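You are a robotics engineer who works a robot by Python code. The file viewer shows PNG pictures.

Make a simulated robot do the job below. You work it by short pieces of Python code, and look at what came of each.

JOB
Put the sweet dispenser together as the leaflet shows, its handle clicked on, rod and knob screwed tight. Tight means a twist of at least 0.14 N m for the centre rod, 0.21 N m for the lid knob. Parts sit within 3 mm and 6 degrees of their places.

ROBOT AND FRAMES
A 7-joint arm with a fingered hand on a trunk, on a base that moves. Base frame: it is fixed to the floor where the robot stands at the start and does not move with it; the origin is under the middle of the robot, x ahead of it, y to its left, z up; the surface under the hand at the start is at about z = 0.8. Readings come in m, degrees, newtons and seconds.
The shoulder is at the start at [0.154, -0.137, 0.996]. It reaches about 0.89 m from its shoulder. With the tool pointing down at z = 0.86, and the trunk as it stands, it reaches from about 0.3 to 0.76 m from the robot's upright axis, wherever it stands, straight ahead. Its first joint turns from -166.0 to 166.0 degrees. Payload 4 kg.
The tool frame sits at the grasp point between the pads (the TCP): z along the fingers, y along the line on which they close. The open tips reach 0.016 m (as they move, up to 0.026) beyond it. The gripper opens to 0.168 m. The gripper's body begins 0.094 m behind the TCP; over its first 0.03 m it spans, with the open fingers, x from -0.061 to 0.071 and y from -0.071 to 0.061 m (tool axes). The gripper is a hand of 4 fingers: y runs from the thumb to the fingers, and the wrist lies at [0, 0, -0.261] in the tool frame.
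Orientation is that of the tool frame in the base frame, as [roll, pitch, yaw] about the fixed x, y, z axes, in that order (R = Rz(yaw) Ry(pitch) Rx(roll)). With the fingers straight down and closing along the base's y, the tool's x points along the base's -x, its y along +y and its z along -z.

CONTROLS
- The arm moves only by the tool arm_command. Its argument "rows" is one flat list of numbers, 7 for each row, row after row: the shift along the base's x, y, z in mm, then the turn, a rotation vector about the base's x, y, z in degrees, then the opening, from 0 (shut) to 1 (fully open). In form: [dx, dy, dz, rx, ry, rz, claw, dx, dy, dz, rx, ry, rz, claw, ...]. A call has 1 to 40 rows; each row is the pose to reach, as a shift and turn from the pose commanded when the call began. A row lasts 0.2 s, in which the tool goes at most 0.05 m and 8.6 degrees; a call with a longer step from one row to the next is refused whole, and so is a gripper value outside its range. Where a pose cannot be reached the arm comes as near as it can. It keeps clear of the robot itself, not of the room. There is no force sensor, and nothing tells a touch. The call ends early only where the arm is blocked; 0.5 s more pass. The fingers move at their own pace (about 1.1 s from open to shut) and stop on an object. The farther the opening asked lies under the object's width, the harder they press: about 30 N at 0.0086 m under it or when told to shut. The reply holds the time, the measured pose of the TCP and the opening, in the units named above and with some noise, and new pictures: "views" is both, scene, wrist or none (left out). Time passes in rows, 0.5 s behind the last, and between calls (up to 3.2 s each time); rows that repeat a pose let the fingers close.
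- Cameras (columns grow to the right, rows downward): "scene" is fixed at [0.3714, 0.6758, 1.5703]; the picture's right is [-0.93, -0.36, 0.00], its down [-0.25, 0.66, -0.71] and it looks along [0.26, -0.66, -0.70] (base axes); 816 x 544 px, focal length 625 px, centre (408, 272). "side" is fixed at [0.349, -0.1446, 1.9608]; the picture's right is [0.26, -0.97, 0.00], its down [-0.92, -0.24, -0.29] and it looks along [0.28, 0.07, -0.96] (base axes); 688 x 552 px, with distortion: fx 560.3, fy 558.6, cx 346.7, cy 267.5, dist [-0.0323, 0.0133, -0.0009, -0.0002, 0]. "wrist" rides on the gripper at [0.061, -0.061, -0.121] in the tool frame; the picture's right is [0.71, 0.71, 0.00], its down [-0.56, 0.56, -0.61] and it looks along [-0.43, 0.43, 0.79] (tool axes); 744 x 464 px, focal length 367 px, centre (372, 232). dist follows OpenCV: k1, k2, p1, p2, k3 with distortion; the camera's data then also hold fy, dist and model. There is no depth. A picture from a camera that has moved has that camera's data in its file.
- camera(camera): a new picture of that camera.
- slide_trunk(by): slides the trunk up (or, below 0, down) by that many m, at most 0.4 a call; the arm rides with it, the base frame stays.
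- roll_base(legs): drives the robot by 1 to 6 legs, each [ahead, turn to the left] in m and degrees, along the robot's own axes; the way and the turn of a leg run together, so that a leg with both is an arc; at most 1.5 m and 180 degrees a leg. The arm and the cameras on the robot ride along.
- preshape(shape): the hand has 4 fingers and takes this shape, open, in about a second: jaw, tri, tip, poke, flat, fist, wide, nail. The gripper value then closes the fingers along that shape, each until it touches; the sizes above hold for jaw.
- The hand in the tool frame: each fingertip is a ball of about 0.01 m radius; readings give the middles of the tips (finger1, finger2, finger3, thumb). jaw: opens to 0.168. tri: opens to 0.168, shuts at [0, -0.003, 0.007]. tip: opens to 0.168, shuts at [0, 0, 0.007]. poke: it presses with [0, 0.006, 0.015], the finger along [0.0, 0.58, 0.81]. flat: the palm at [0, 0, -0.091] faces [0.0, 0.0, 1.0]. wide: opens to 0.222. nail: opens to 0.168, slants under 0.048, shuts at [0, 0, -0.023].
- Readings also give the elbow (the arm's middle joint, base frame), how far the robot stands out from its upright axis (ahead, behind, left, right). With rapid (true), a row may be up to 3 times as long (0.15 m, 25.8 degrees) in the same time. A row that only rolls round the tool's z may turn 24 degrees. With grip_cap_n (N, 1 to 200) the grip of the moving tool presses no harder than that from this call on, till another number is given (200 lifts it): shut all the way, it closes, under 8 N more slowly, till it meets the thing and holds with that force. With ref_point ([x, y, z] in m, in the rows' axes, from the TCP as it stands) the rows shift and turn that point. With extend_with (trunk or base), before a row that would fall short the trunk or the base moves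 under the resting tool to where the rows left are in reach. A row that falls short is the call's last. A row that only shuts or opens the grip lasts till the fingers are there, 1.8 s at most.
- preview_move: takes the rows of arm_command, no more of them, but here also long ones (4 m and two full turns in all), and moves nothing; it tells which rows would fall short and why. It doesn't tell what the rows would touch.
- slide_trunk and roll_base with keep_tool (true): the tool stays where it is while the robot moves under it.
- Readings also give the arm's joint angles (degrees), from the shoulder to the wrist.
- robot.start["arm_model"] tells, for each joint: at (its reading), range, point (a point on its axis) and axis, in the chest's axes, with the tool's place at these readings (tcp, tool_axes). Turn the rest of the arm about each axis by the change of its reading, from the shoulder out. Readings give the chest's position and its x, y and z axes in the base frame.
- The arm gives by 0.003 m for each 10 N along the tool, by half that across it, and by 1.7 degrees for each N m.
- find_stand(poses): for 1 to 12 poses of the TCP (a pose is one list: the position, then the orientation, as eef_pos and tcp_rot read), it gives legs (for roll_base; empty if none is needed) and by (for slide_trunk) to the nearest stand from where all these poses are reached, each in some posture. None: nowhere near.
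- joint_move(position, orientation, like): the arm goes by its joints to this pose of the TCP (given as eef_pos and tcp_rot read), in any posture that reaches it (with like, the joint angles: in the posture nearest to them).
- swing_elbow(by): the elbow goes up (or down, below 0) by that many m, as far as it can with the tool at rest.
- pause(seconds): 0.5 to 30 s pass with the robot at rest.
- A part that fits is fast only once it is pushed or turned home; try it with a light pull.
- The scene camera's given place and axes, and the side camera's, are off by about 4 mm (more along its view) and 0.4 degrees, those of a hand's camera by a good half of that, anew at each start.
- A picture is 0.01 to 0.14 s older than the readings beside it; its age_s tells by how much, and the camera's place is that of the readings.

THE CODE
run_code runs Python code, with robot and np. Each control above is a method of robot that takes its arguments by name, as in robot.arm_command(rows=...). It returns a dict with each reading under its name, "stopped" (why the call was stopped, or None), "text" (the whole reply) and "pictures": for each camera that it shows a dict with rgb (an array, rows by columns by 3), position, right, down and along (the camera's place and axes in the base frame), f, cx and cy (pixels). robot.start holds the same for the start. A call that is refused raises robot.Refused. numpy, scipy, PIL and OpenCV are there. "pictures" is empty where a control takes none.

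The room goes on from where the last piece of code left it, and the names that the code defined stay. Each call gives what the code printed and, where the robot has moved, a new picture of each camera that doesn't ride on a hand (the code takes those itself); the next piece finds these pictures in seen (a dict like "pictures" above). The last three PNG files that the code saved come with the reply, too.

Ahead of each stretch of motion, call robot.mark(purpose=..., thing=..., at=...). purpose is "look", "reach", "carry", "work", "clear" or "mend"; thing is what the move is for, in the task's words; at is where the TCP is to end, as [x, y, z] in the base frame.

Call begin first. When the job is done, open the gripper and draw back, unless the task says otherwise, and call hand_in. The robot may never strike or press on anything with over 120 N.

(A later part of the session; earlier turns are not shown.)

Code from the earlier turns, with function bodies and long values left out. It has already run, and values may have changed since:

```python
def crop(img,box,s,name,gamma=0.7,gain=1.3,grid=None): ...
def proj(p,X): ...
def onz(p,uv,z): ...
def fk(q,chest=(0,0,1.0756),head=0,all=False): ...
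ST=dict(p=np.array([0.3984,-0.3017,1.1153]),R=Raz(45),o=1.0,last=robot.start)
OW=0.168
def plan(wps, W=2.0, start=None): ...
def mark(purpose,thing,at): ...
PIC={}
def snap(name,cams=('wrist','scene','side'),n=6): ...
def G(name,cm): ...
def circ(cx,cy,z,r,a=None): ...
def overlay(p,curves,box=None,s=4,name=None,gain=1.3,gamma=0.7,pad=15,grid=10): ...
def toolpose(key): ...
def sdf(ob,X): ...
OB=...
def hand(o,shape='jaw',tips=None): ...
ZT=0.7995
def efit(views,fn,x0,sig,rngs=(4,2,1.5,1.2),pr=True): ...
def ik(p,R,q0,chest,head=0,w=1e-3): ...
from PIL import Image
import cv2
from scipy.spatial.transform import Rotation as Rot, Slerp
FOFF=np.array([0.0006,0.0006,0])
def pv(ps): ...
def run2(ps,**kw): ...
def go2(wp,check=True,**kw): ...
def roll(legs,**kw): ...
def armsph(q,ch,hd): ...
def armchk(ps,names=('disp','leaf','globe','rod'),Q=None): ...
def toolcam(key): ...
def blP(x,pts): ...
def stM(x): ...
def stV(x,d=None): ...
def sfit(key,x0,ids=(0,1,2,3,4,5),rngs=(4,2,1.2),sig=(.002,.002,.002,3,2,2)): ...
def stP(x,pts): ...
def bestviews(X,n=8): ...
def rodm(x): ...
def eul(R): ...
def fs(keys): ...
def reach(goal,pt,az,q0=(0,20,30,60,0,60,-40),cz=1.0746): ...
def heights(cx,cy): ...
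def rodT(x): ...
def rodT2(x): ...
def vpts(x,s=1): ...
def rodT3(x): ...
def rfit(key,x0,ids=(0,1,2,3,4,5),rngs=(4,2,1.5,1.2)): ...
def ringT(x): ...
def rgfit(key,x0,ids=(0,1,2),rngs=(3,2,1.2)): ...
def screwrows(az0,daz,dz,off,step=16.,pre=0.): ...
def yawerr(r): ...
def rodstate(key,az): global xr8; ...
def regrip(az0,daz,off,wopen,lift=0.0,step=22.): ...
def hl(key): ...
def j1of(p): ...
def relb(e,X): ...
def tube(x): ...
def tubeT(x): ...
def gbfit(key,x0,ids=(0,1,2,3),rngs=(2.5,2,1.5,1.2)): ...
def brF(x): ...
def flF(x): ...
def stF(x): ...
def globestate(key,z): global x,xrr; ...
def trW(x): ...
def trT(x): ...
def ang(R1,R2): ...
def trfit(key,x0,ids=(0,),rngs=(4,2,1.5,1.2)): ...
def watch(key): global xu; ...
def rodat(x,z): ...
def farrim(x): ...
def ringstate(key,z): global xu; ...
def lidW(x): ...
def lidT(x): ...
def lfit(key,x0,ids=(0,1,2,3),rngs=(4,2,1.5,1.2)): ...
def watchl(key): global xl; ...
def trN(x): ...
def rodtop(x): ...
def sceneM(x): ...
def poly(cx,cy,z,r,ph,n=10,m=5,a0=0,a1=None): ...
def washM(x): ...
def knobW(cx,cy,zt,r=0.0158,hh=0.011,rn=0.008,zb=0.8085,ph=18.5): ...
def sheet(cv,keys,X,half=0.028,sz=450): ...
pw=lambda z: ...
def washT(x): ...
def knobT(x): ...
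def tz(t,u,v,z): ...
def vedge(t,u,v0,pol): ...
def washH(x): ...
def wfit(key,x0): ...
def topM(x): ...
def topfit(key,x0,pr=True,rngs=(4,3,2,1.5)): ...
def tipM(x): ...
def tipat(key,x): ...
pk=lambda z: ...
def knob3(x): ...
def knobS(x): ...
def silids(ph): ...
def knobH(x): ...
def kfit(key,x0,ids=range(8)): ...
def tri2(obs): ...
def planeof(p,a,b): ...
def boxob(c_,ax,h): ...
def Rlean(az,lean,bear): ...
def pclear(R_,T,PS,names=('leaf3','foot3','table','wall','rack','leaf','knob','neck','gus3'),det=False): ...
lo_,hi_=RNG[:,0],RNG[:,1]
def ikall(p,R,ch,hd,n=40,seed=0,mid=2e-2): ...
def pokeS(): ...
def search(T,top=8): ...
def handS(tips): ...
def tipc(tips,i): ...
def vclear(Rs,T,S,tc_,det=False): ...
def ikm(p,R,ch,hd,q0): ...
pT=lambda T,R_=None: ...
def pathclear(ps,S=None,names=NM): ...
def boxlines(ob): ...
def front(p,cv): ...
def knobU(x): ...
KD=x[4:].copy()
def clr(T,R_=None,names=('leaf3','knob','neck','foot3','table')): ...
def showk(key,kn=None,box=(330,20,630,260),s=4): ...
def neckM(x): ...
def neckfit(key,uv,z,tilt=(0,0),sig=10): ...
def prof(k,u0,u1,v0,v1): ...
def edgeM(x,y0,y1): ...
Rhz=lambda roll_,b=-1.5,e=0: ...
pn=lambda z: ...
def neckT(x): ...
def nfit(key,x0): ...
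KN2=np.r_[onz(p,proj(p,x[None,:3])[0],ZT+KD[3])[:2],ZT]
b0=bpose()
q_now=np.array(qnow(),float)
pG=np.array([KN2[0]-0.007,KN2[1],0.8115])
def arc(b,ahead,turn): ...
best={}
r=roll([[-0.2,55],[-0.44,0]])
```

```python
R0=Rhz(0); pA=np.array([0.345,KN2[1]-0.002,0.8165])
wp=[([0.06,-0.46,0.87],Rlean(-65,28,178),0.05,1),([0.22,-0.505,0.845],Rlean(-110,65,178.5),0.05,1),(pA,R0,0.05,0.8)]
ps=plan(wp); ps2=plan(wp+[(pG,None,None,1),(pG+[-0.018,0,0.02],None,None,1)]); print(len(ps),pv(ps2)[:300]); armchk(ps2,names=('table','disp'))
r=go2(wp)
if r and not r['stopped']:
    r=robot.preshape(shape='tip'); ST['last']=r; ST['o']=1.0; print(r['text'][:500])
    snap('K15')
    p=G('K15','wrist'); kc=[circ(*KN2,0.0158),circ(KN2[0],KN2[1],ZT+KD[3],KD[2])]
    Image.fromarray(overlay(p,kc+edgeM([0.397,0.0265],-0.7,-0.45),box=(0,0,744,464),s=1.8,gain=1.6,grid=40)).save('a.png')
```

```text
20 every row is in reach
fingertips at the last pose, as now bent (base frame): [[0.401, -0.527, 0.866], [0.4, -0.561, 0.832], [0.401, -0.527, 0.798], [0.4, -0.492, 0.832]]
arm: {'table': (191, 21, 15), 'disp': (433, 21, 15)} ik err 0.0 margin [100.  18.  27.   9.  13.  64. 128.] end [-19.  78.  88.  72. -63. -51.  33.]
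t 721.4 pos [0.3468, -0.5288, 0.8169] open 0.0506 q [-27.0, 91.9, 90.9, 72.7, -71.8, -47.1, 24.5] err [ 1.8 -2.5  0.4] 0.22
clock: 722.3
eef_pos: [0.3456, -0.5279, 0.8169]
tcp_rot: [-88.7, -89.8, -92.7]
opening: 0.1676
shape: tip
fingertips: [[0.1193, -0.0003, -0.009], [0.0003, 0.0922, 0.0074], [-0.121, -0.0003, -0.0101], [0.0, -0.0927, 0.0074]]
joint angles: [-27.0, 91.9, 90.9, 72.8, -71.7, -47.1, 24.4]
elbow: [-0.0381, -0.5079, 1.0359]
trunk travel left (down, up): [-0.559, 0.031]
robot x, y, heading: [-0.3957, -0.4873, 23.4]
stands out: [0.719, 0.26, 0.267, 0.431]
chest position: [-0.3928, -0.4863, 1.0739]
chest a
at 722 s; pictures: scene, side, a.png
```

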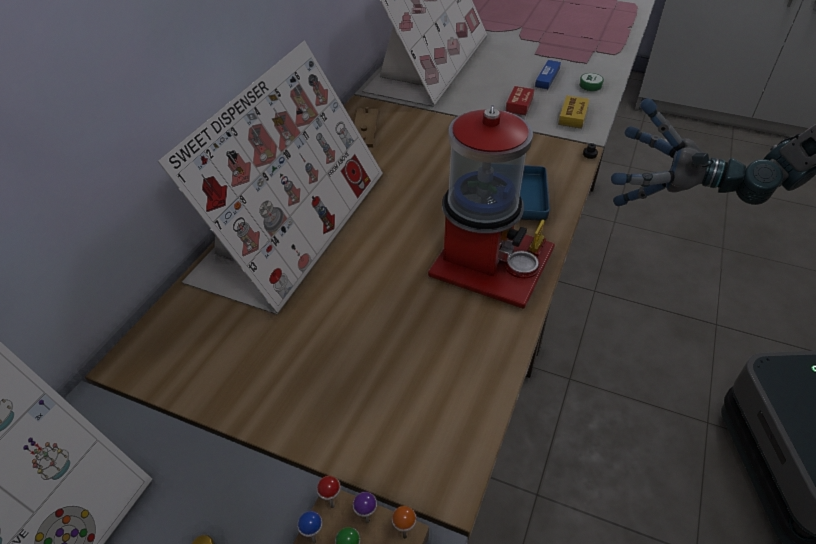

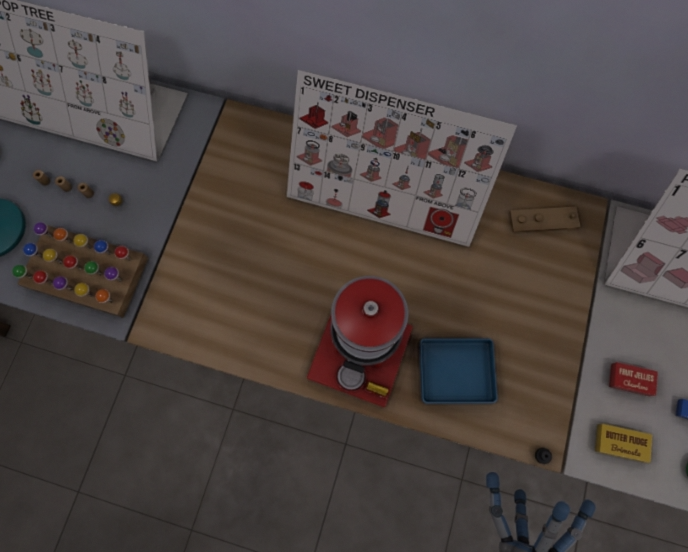

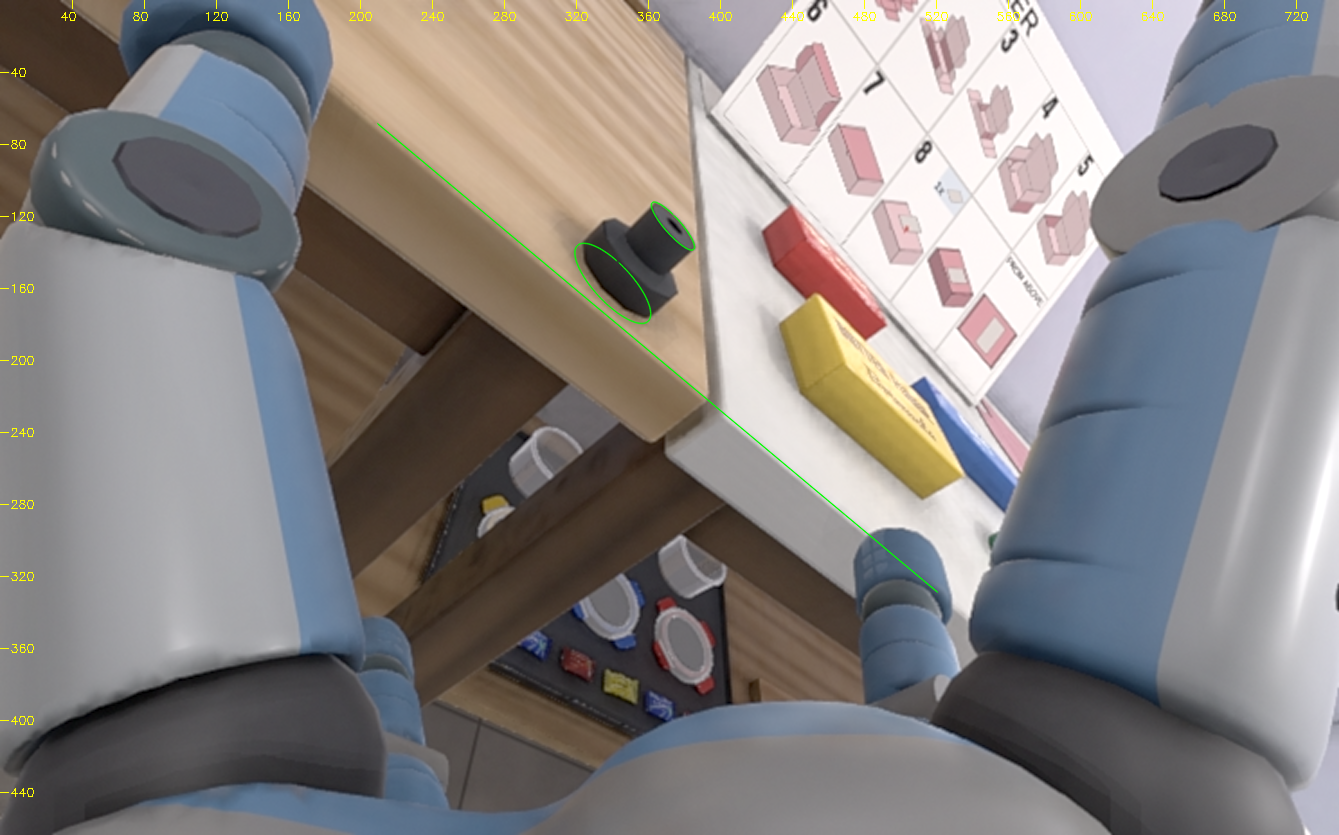

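```python
def knobG(x,R0_,campos):
    # x: head-top centre (3), two tilts, phase ; R0_: columns = knob axes (z from head's top face towards the neck's end)
    R_=R0_@Rot.from_rotvec(np.radians([x[3],x[4],0])).as_matrix(); o=np.array(x[:3]); r,hh,rn,ht,ri=KD
    c_=R_.T@(campos-o); bc=np.degrees(np.arctan2(c_[1],c_[0])); da=np.degrees(np.arccos(rn/np.hypot(*c_[:2])))
    cv=poly(0,0,0.001,r,x[5],m=7)+poly(0,0,hh-0.0003,r,x[5],m=7)+[circ(0,0,ht,rn,np.arange(0,360,12)),circ(0,0,ht,ri,np.arange(0,360,20))]
    cv+=[np.array([[rn*np.cos(np.radians(bc+s*da)),rn*np.sin(np.radians(bc+s*da)),t] for t in np.linspace(ht-0.007,ht-0.001,6)]) for s in(-1,1)]
    return [o+v@R_.T for v in cv],bc
p=G('K15','wrist'); cp=np.array(p['position'])
x0=np.r_[KN2,0,0,70.5]; cv,bc=knobG(x0,np.eye(3),cp); vis=[k for k in range(10) if np.cos(np.radians(x0[5]+36*k+18-bc))>0.3]; print(bc,vis)
ids=vis+[10+k for k in vis]+[20,21,22,23]
def fitdims(x):
    global KD
    old=KD.copy(); KD=np.array([old[0],x[6],old[2],x[7],old[4]]); o=knobG(x[:6],np.eye(3),cp)[0]; KD=old; return o
x=efit([(p,ids)],fitdims,np.r_[x0,KD[1],KD[3]],[.002,.002,.002,.1,.1,3,.001,.001],rngs=(4,3,2,1.5)); print((x*1e3).round(1))
Image.fromarray(overlay(p,[fitdims(x)[i] for i in ids],box=(305,100,400,195),s=9,gain=2.5,grid=10)).save('a.png')
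Pt,Rt=toolpose(('K15','wrist')); print('TCP',Pt,'knob base in tool',(Rt.T@(x[:3]-Pt)-FOFF)*1e3, 'FOFF',FOFF, 'tilt err',Rot.from_matrix(Rt@R0.T).as_rotvec(degrees=True))
xe=efit([(p,[0])],lambda x:edgeM(x,-0.565,-0.46),[0.398,0.0265],[.01,.0001],rngs=(4,2,1.5)); print(xe)
```

```text
162.70755702237196 [1, 2, 3, 4]
efit med px 0.17 [(1, 7, 0.0), (2, 7, 0.0), (3, 7, 0.0), (4, 7, 0.1), (11, 7, -0.2), (12, 7, -0.0), (13, 7, -0.0), (14, 3, 0.7), (20, 28, 0.0), (21, 18, -0.0), (22, 6, 0.3), (23, 6, -0.4)]
[  419.5  -525.    799.9    -0.3     2.3 71824.1    11.5    25.4]
TCP [ 0.34580801 -0.52648583  0.81784323] knob base in tool [-18.51681547  -3.85093246  73.64657493] FOFF [0.0006 0.0006 0.    ] tilt err [0.15470863 0.03934386 0.05134881]
efit med px 0.08 [(0, 24, -0.0)]
[0.39431342 0.02650035]
at 722 s; pictures: a.png
```

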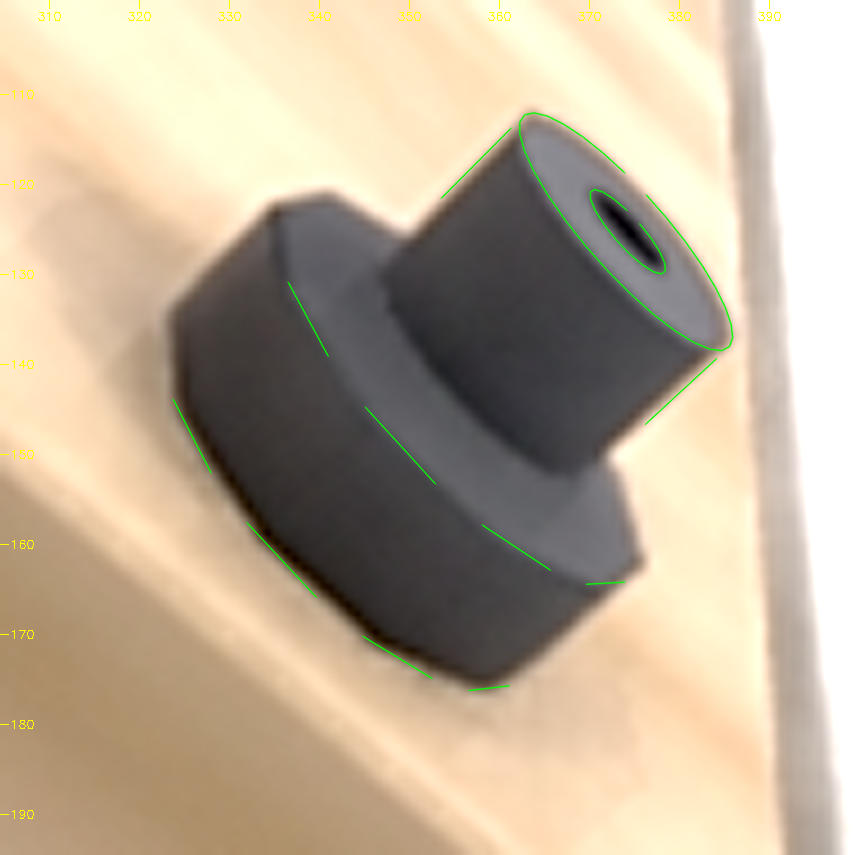

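```python
KD[1]=0.0118; KD[3]=0.0257
kb=Rt.T@(x[:3]-Pt)-FOFF
d_=kb-np.array([-0.013,0,0.0065]); p1=ST['p']+R0@d_; print(p1)
r=go2([(ST['p']+R0@[0,d_[1],0.025],None,0.056,0.3),(p1+[-0.008,0,0.002],None,0.056,0.2),(p1,None,0.056,0.1)]); print(r['fingertips'])
snap('K16',n=4)
RU=np.array([[0,0,1.],[0,-1,0],[1,0,0]])  # knob axes in the tool frame, head down, roll 0
def kfitT(key,x0,RK,ids=None,sig=(.002,.002,.002,.1,.1,3),rngs=(4,3,2,1.5),box=(290,140,450,290)):
    tc=toolcam(key); cp=tc['position']; cv,bc=knobG(x0,RK,cp); vis=[k for k in range(10) if np.cos(np.radians(x0[5]+36*k+18-bc))>0.45]
    ids=vis+[10+k for k in vis]+[20,21,22,23] if ids is None else ids
    x=efit([(tc,ids)],lambda x:knobG(x,RK,cp)[0],x0,sig,rngs=rngs); print(key,'head top',(x[:3]*1e3).round(1),'tilt',x[3:5].round(1),'ph',x[5].round(1))
    return x,overlay(tc,[knobG(x,RK,cp)[0][i] for i in ids],box=box,s=6,gain=2,grid=20)
xu,im=kfitT('K16',np.array([-0.013,0,0.0065,0,0,73.3]),RU); Image.fromarray(im).save('a.png')
```

```text
[ 0.41222437 -0.52418681  0.81098318]
t 724.8 pos [0.4131, -0.5255, 0.8105] open 0.0543 q [-15.9, 72.5, 91.8, 65.5, -58.3, -51.6, 38.4] err [ 0.9 -1.3 -0.5] 0.22
[[0.1248, -0.0002, -0.0119], [0.0005, 0.0369, 0.0076], [-0.1244, 0.0, -0.0129], [-0.0003, -0.0377, 0.0057]]
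efit med px 0.17 [(1, 7, -0.2), (2, 7, -0.1), (3, 7, -0.2), (11, 7, 0.3), (12, 7, 0.3), (13, 7, 0.3), (20, 28, 0.1), (21, 18, -0.1), (22, 6, 0.1), (23, 6, -0.2)]
K16 head top [-13.    1.1   7.6] tilt [-0. -0.] ph 77.0
at 725 s; pictures: scene, side, a.png
```

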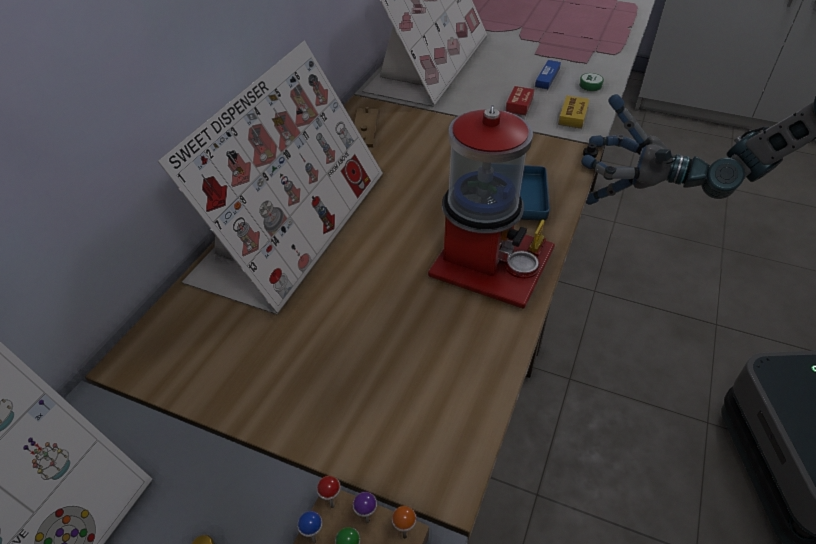

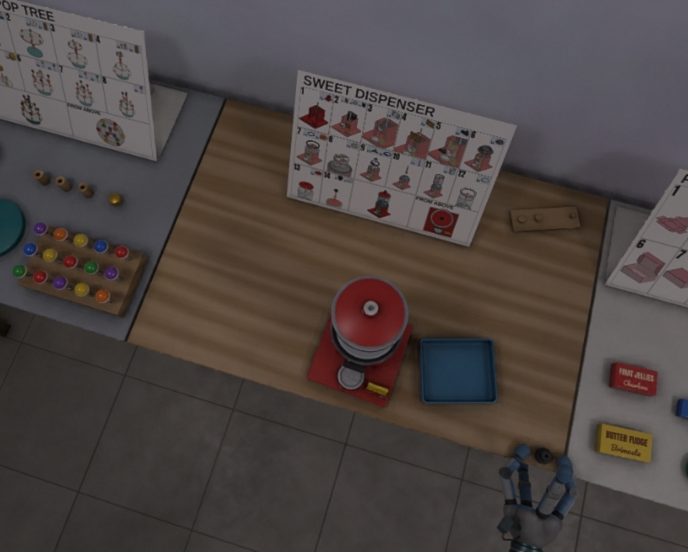

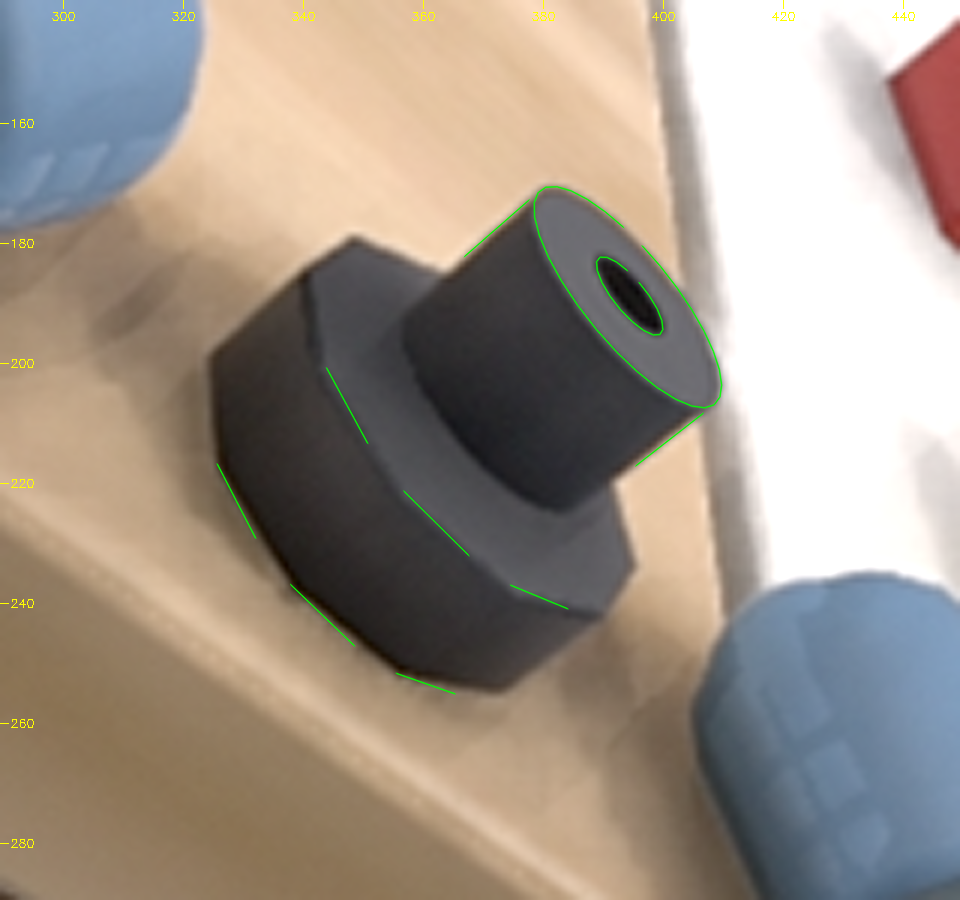

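```python
p2=ST['p']+R0@np.array([-0.0028,xu[1],xu[2]-0.0066])
r=go2([(p2,None,0.046,0.05)]); print(r['fingertips'])
snap('K17',cams=('wrist',),n=4); xu,im=kfitT('K17',np.r_[-0.0108,0,0.0066,xu[3:]],RU); Image.fromarray(im).save('a.png')
```

```text
t 726.2 pos [0.414, -0.5276, 0.8089] open 0.0434 q [-15.5, 72.1, 92.2, 65.0, -58.2, -51.4, 38.5] err [ 0.8 -2.3  0.7] 0.22
[[0.1088, -0.0002, -0.0011], [0.0004, 0.0261, 0.0048], [-0.1071, -0.0004, -0.0002], [0.0, -0.0286, 0.0061]]
efit med px 0.16 [(0, 7, -1.1), (1, 7, -0.1), (2, 7, -0.1), (3, 7, -0.2), (10, 6, -0.3), (11, 7, 0.3), (12, 7, 0.3), (13, 7, 0.3), (20, 30, 0.1), (21, 18, -0.0), (22, 6, -0.0), (23, 6, -0.1)]
K17 head top [-11.5  -1.1   8.6] tilt [-0. -0.] ph 80.2
at 726 s; pictures: scene, side, a.png
```

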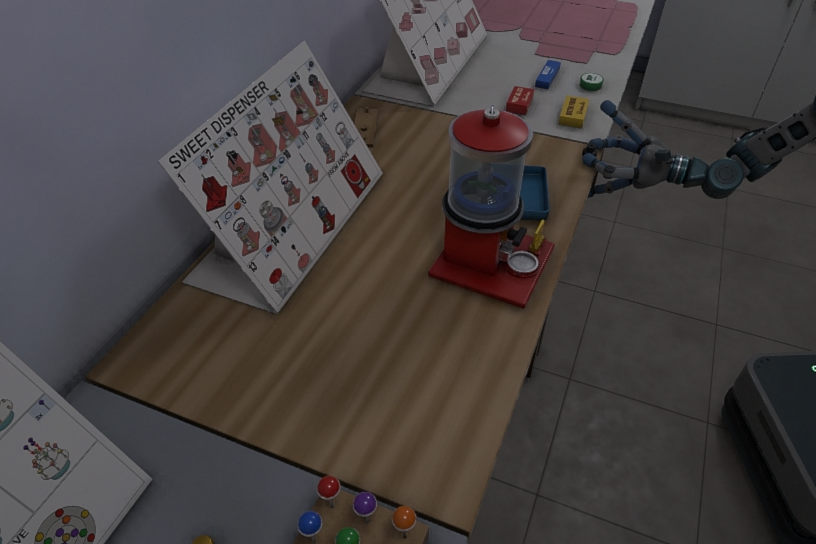

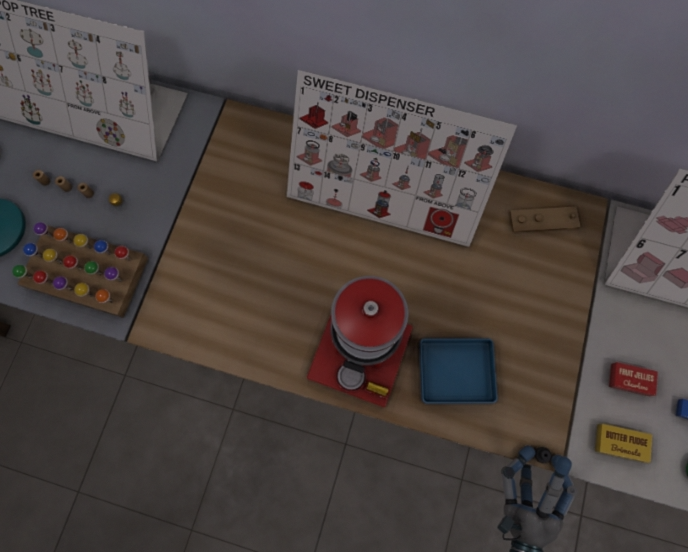

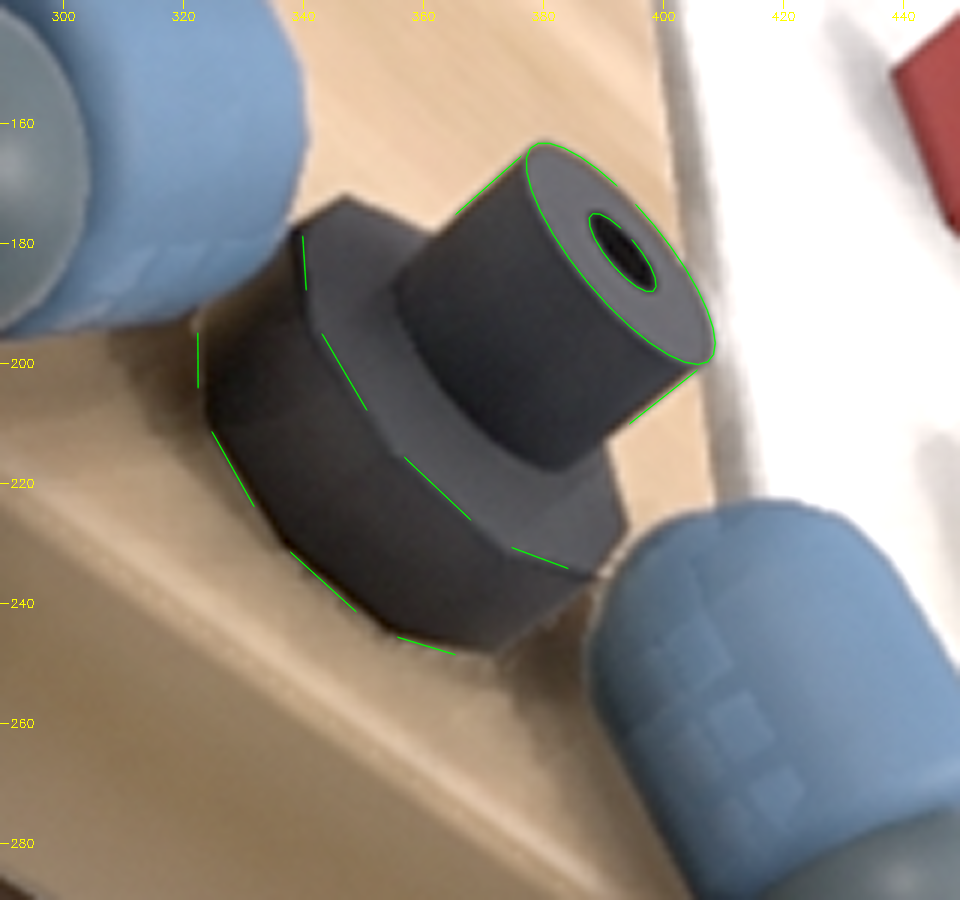

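```python
ks=[k for k in PIC if k[1]=='wrist']; names=[k[0] for k in ks]; i1=names.index('m1'); print(names[:i1])
t=[]
for k in ks[:i1]:
    im=cv2.resize(crop(PIC[k]['rgb'],(0,0,744,464),1,None),(186,116),interpolation=cv2.INTER_AREA); cv2.putText(im,k[0],(3,112),0,0.45,(0,255,255),1); t.append(im)
while len(t)%10: t.append(np.zeros_like(t[0]))
Image.fromarray(np.vstack([np.hstack(t[i:i+10]) for i in range(0,len(t),10)])).save('a.png')
```

```text
['start', 'dish', 'dish2', 'dish3', 'dish4', 'dish5', 'dish6', 'dish7', 'dish8', 'dish9', 'leafL', 'sign1', 'sign2', 'sign3', 'sign4', 'sign5', 'sign6', 'sign7', 'sign8', 'sign9', 'leafR', 'box1', 'box2', 'box3', 'box4', 'box5', 'ch1', 'ch2', 'ch3', 'ch4', 'ch5', 'ch6', 'ch7', 'ch8', 'ch9', 'g1', 'g2', 'g3', 'g4', 'g5', 'g6', 'g7', 'g8', 'g9', 'g10', 'g0', 'f0', 'f1', 'f2', 'f3', 'f4', 'f5', 'f6', 'f7', 'f8', 'f9', 'h0', 'h1', 'h2', 'h3', 'h4', 'h5', 'h6', 'h7', 'h8', 'i0', 'i1', 'i2', 'i3', 'i4', 'i5', 'j0', 'j1', 'j2', 'j3', 'k1', 'k2', 'k3', 'k4', 'k5', 'k6', 'k7', 'k8', 'k9', 'k10', 'k11', 'k12']
at 726 s; pictures: a.png
```

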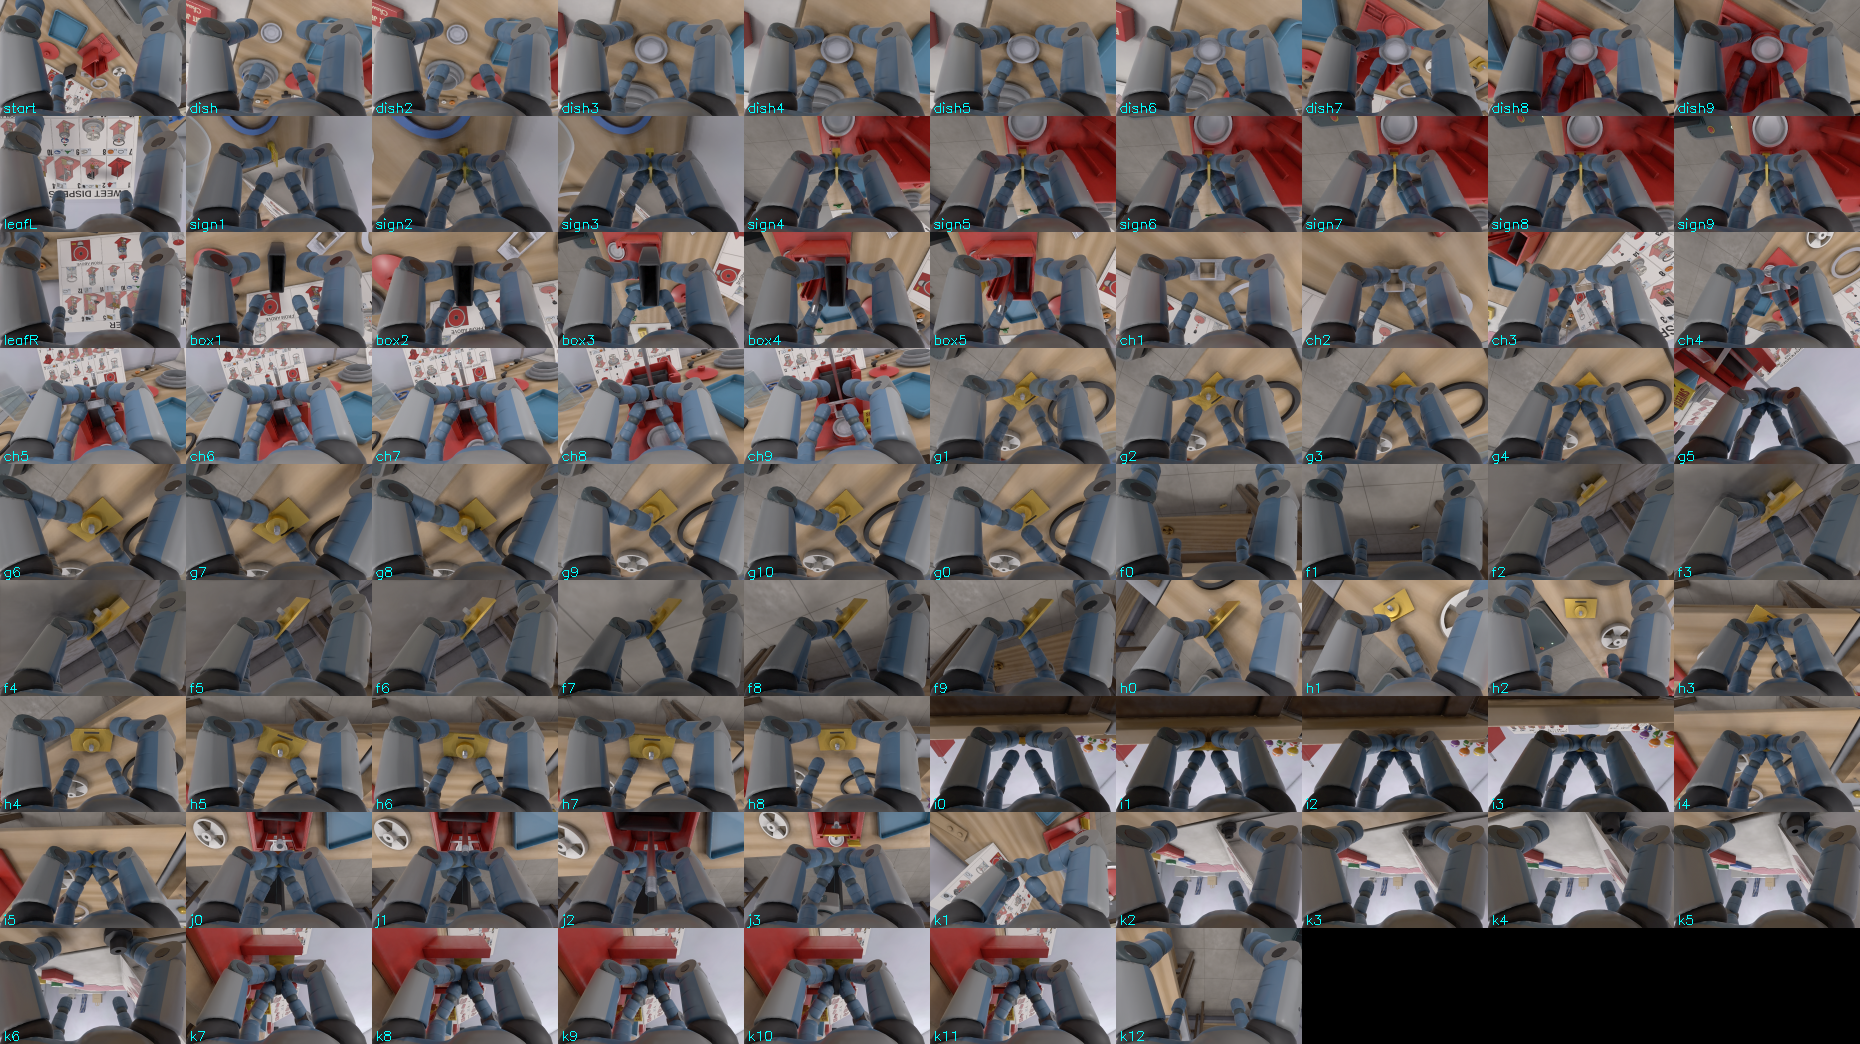

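```python
t=[]
for k in ('K16','K17','g6','g8','g10','g0','f3','f7','h0'):
    im=crop(PIC[k,'wrist']['rgb'],(0,0,744,464),0.8,None,gain=1.8); cv2.putText(im,k,(5,360),0,0.8,(0,255,255),2); t.append(im)
Image.fromarray(np.vstack([np.hstack(t[i:i+3]) for i in range(0,9,3)])).save('a.png')
t=[]
for k in ('K16','K17','g10','g0','h0'):
    if (k,'scene') in PIC:
        Pt,Rt=toolpose((k,'wrist')); p=G(k,'scene'); d=(Pt-p['position'])@np.array(p['along']); hw=int(625*0.16/d)
        cv=[Pt+np.array([[s*0.124,0,-0.012]])@Rt.T for s in(-1,1)]+[Pt+np.array([[s*0.108,0,0.]])@Rt.T for s in(-1,1)]
        u,v=proj(p,(Pt-Rt[:,2]*0.04)[None])[0]; b=(int(max(0,u-hw)),int(max(0,v-hw)),int(min(816,u+hw)),int(min(544,v+hw)))
        im=overlay(p,cv,box=b,s=560/(2*hw),gain=2.2,grid=None); o=np.zeros((560,560,3),np.uint8); o[:im.shape[0],:im.shape[1]]=im[:560,:560]; cv2.putText(o,k,(5,550),0,0.8,(0,255,255),2); t.append(o)
while len(t)%3: t.append(np.zeros_like(t[0]))
Image.fromarray(np.vstack([np.hstack(t[i:i+3]) for i in range(0,len(t),3)])).save('b.png')
```

```text
at 726 s; pictures: a.png, b.png
```

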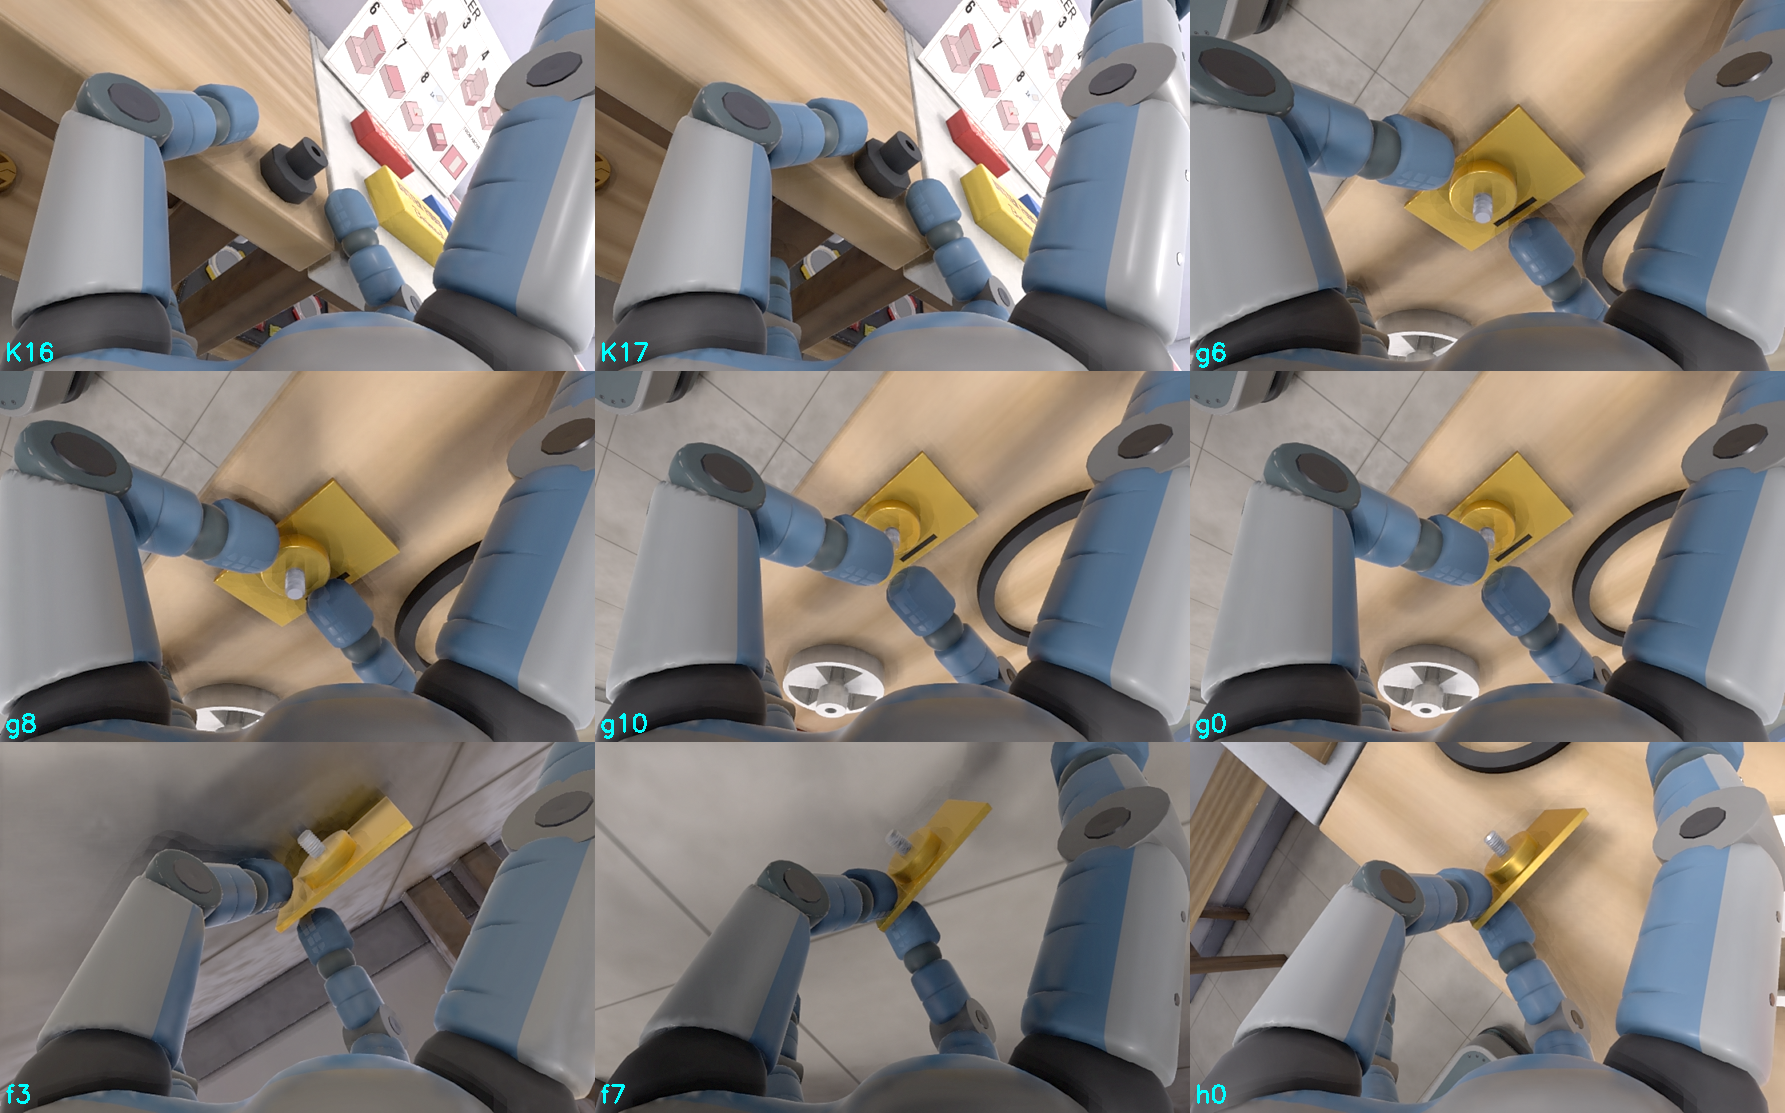

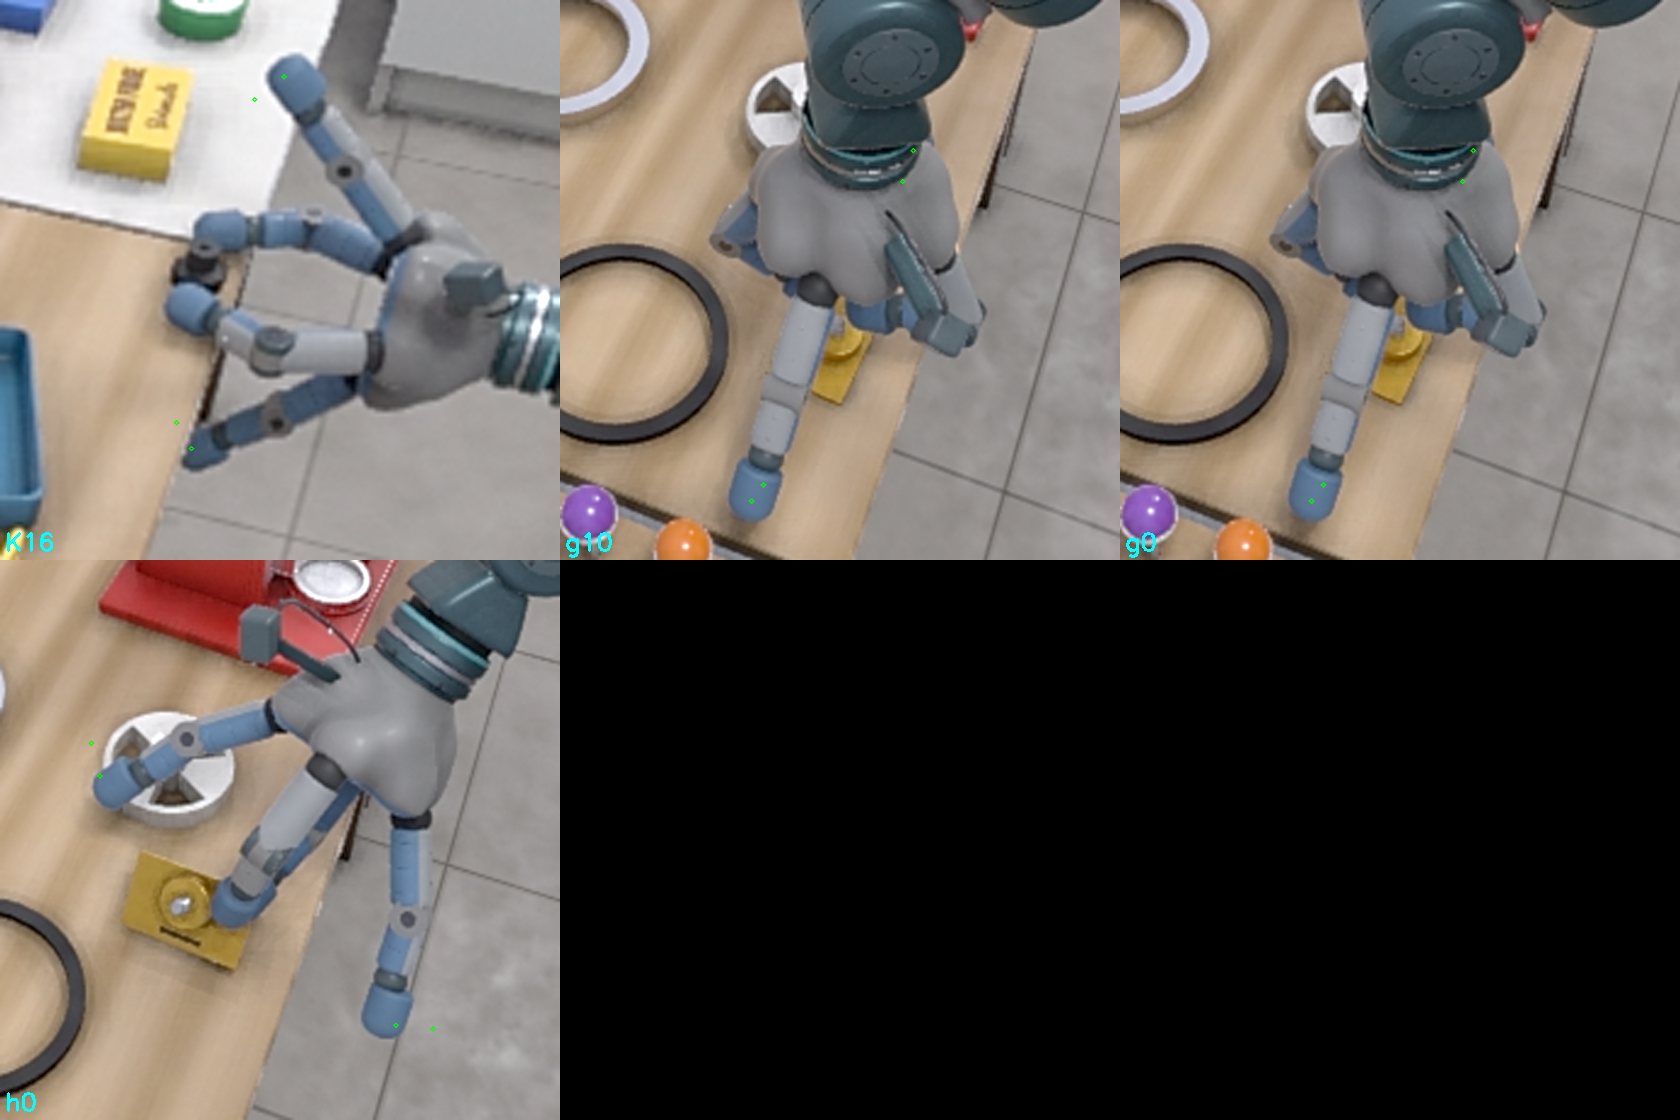

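```python
p3=ST['p']+R0@np.array([0.0007,-0.0005,0.0026]); o_=0.056/OW
r=run2([(ST['p'],R0,o_),(ST['p'],R0,o_),(p3,R0,o_),(p3,R0,o_)]); print(r['fingertips'])
snap('K18',cams=('wrist',),n=4); xu,im=kfitT('K18',np.r_[-0.0115,-0.0005,0.006,xu[3:]],RU); Image.fromarray(im).save('a.png')
```

```text
t 727.9 pos [0.4158, -0.5272, 0.8098] open 0.057 q [-15.2, 71.4, 92.1, 64.9, -57.5, -51.6, 39.1] err [ 0.  -2.3  0.9] 0.1
[[0.1242, -0.0001, -0.0123], [0.0007, 0.0391, 0.0071], [-0.124, 0.0006, -0.0126], [-0.0001, -0.0378, 0.0061]]
efit med px 0.16 [(0, 7, -0.3), (1, 7, 0.0), (2, 7, 0.0), (3, 7, -0.3), (10, 7, -0.2), (11, 7, 0.3), (12, 7, 0.3), (13, 7, 0.1), (20, 29, 0.2), (21, 18, -0.0), (22, 6, -0.1), (23, 6, -0.1)]
K18 head top [-12.   -0.5   6.5] tilt [-0.  -0.1] ph 82.6
at 728 s; pictures: scene, side, a.png
```

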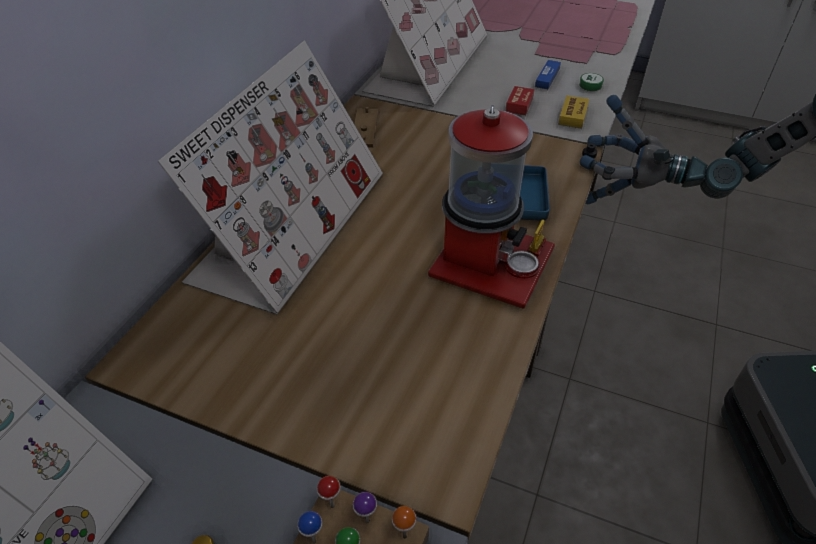

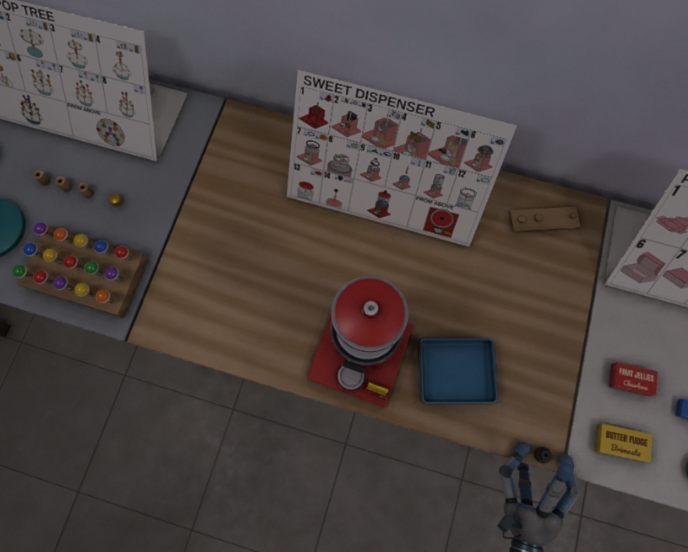

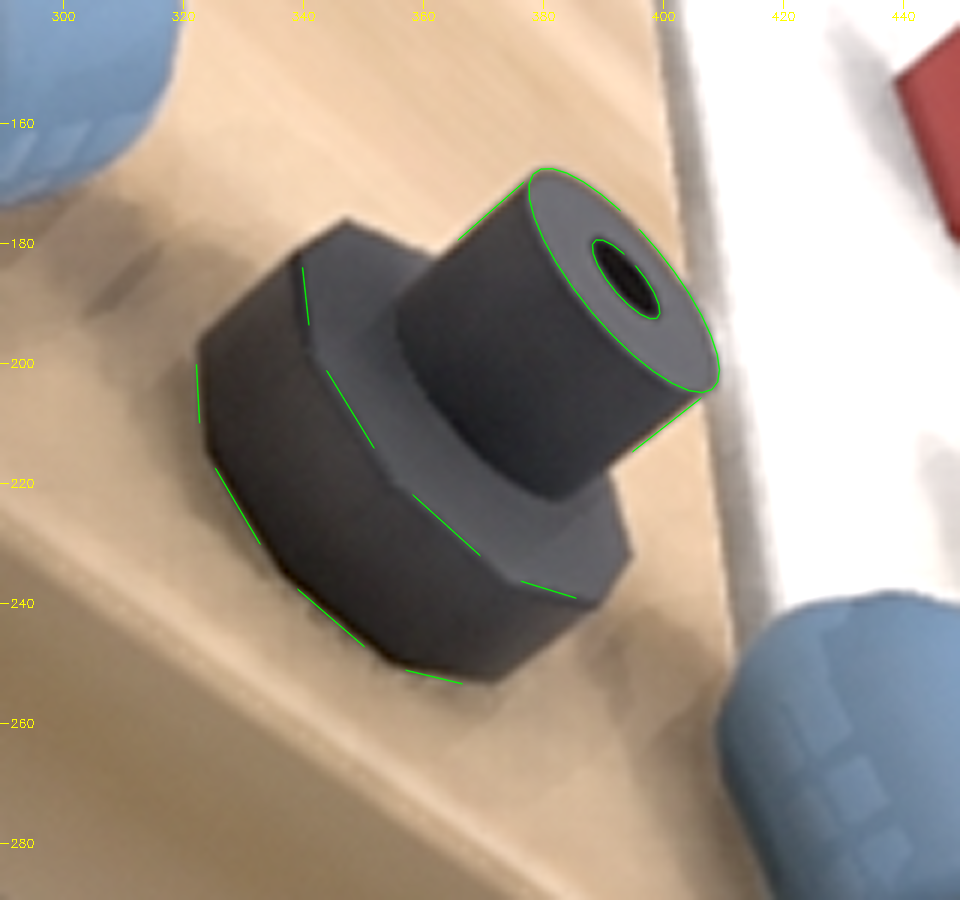

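```python
p4=ST['p']+R0@np.array([-0.0012,0,0.0003])
r=run2([(p4,R0,o_),(p4,R0,0.0),(p4,R0,0.0),(p4,R0,0.0)],grip_cap_n=15); print(r['fingertips'])
snap('K19',cams=('wrist',),n=4)
IDS=[2,12,20,21,22,23]
xu,im=kfitT('K19',np.r_[-0.0115,0,0.0065,0,0,78],RU,ids=IDS,sig=(.002,.002,.002,5,5,8)); Image.fromarray(im).save('a.png')
```

```text
t 729.5 pos [0.4169, -0.5271, 0.8088] open 0.0263 q [-14.9, 71.0, 92.2, 64.6, -57.3, -51.7, 39.4] err [ 0.8 -2.2  1.1] 0.14
[[0.1242, -0.0001, -0.0123], [-0.0001, 0.0254, 0.0073], [-0.124, 0.0006, -0.0126], [0.0001, -0.0232, 0.0077]]
efit med px 0.08 [(2, 7, -0.0), (12, 7, 0.1), (20, 29, 0.0), (21, 18, -0.1), (22, 6, 0.0), (23, 6, -0.0)]
K19 head top [-11.5   2.    5.2] tilt [-0.2 -0.5] ph 83.3
at 729 s; pictures: scene, side, a.png
```

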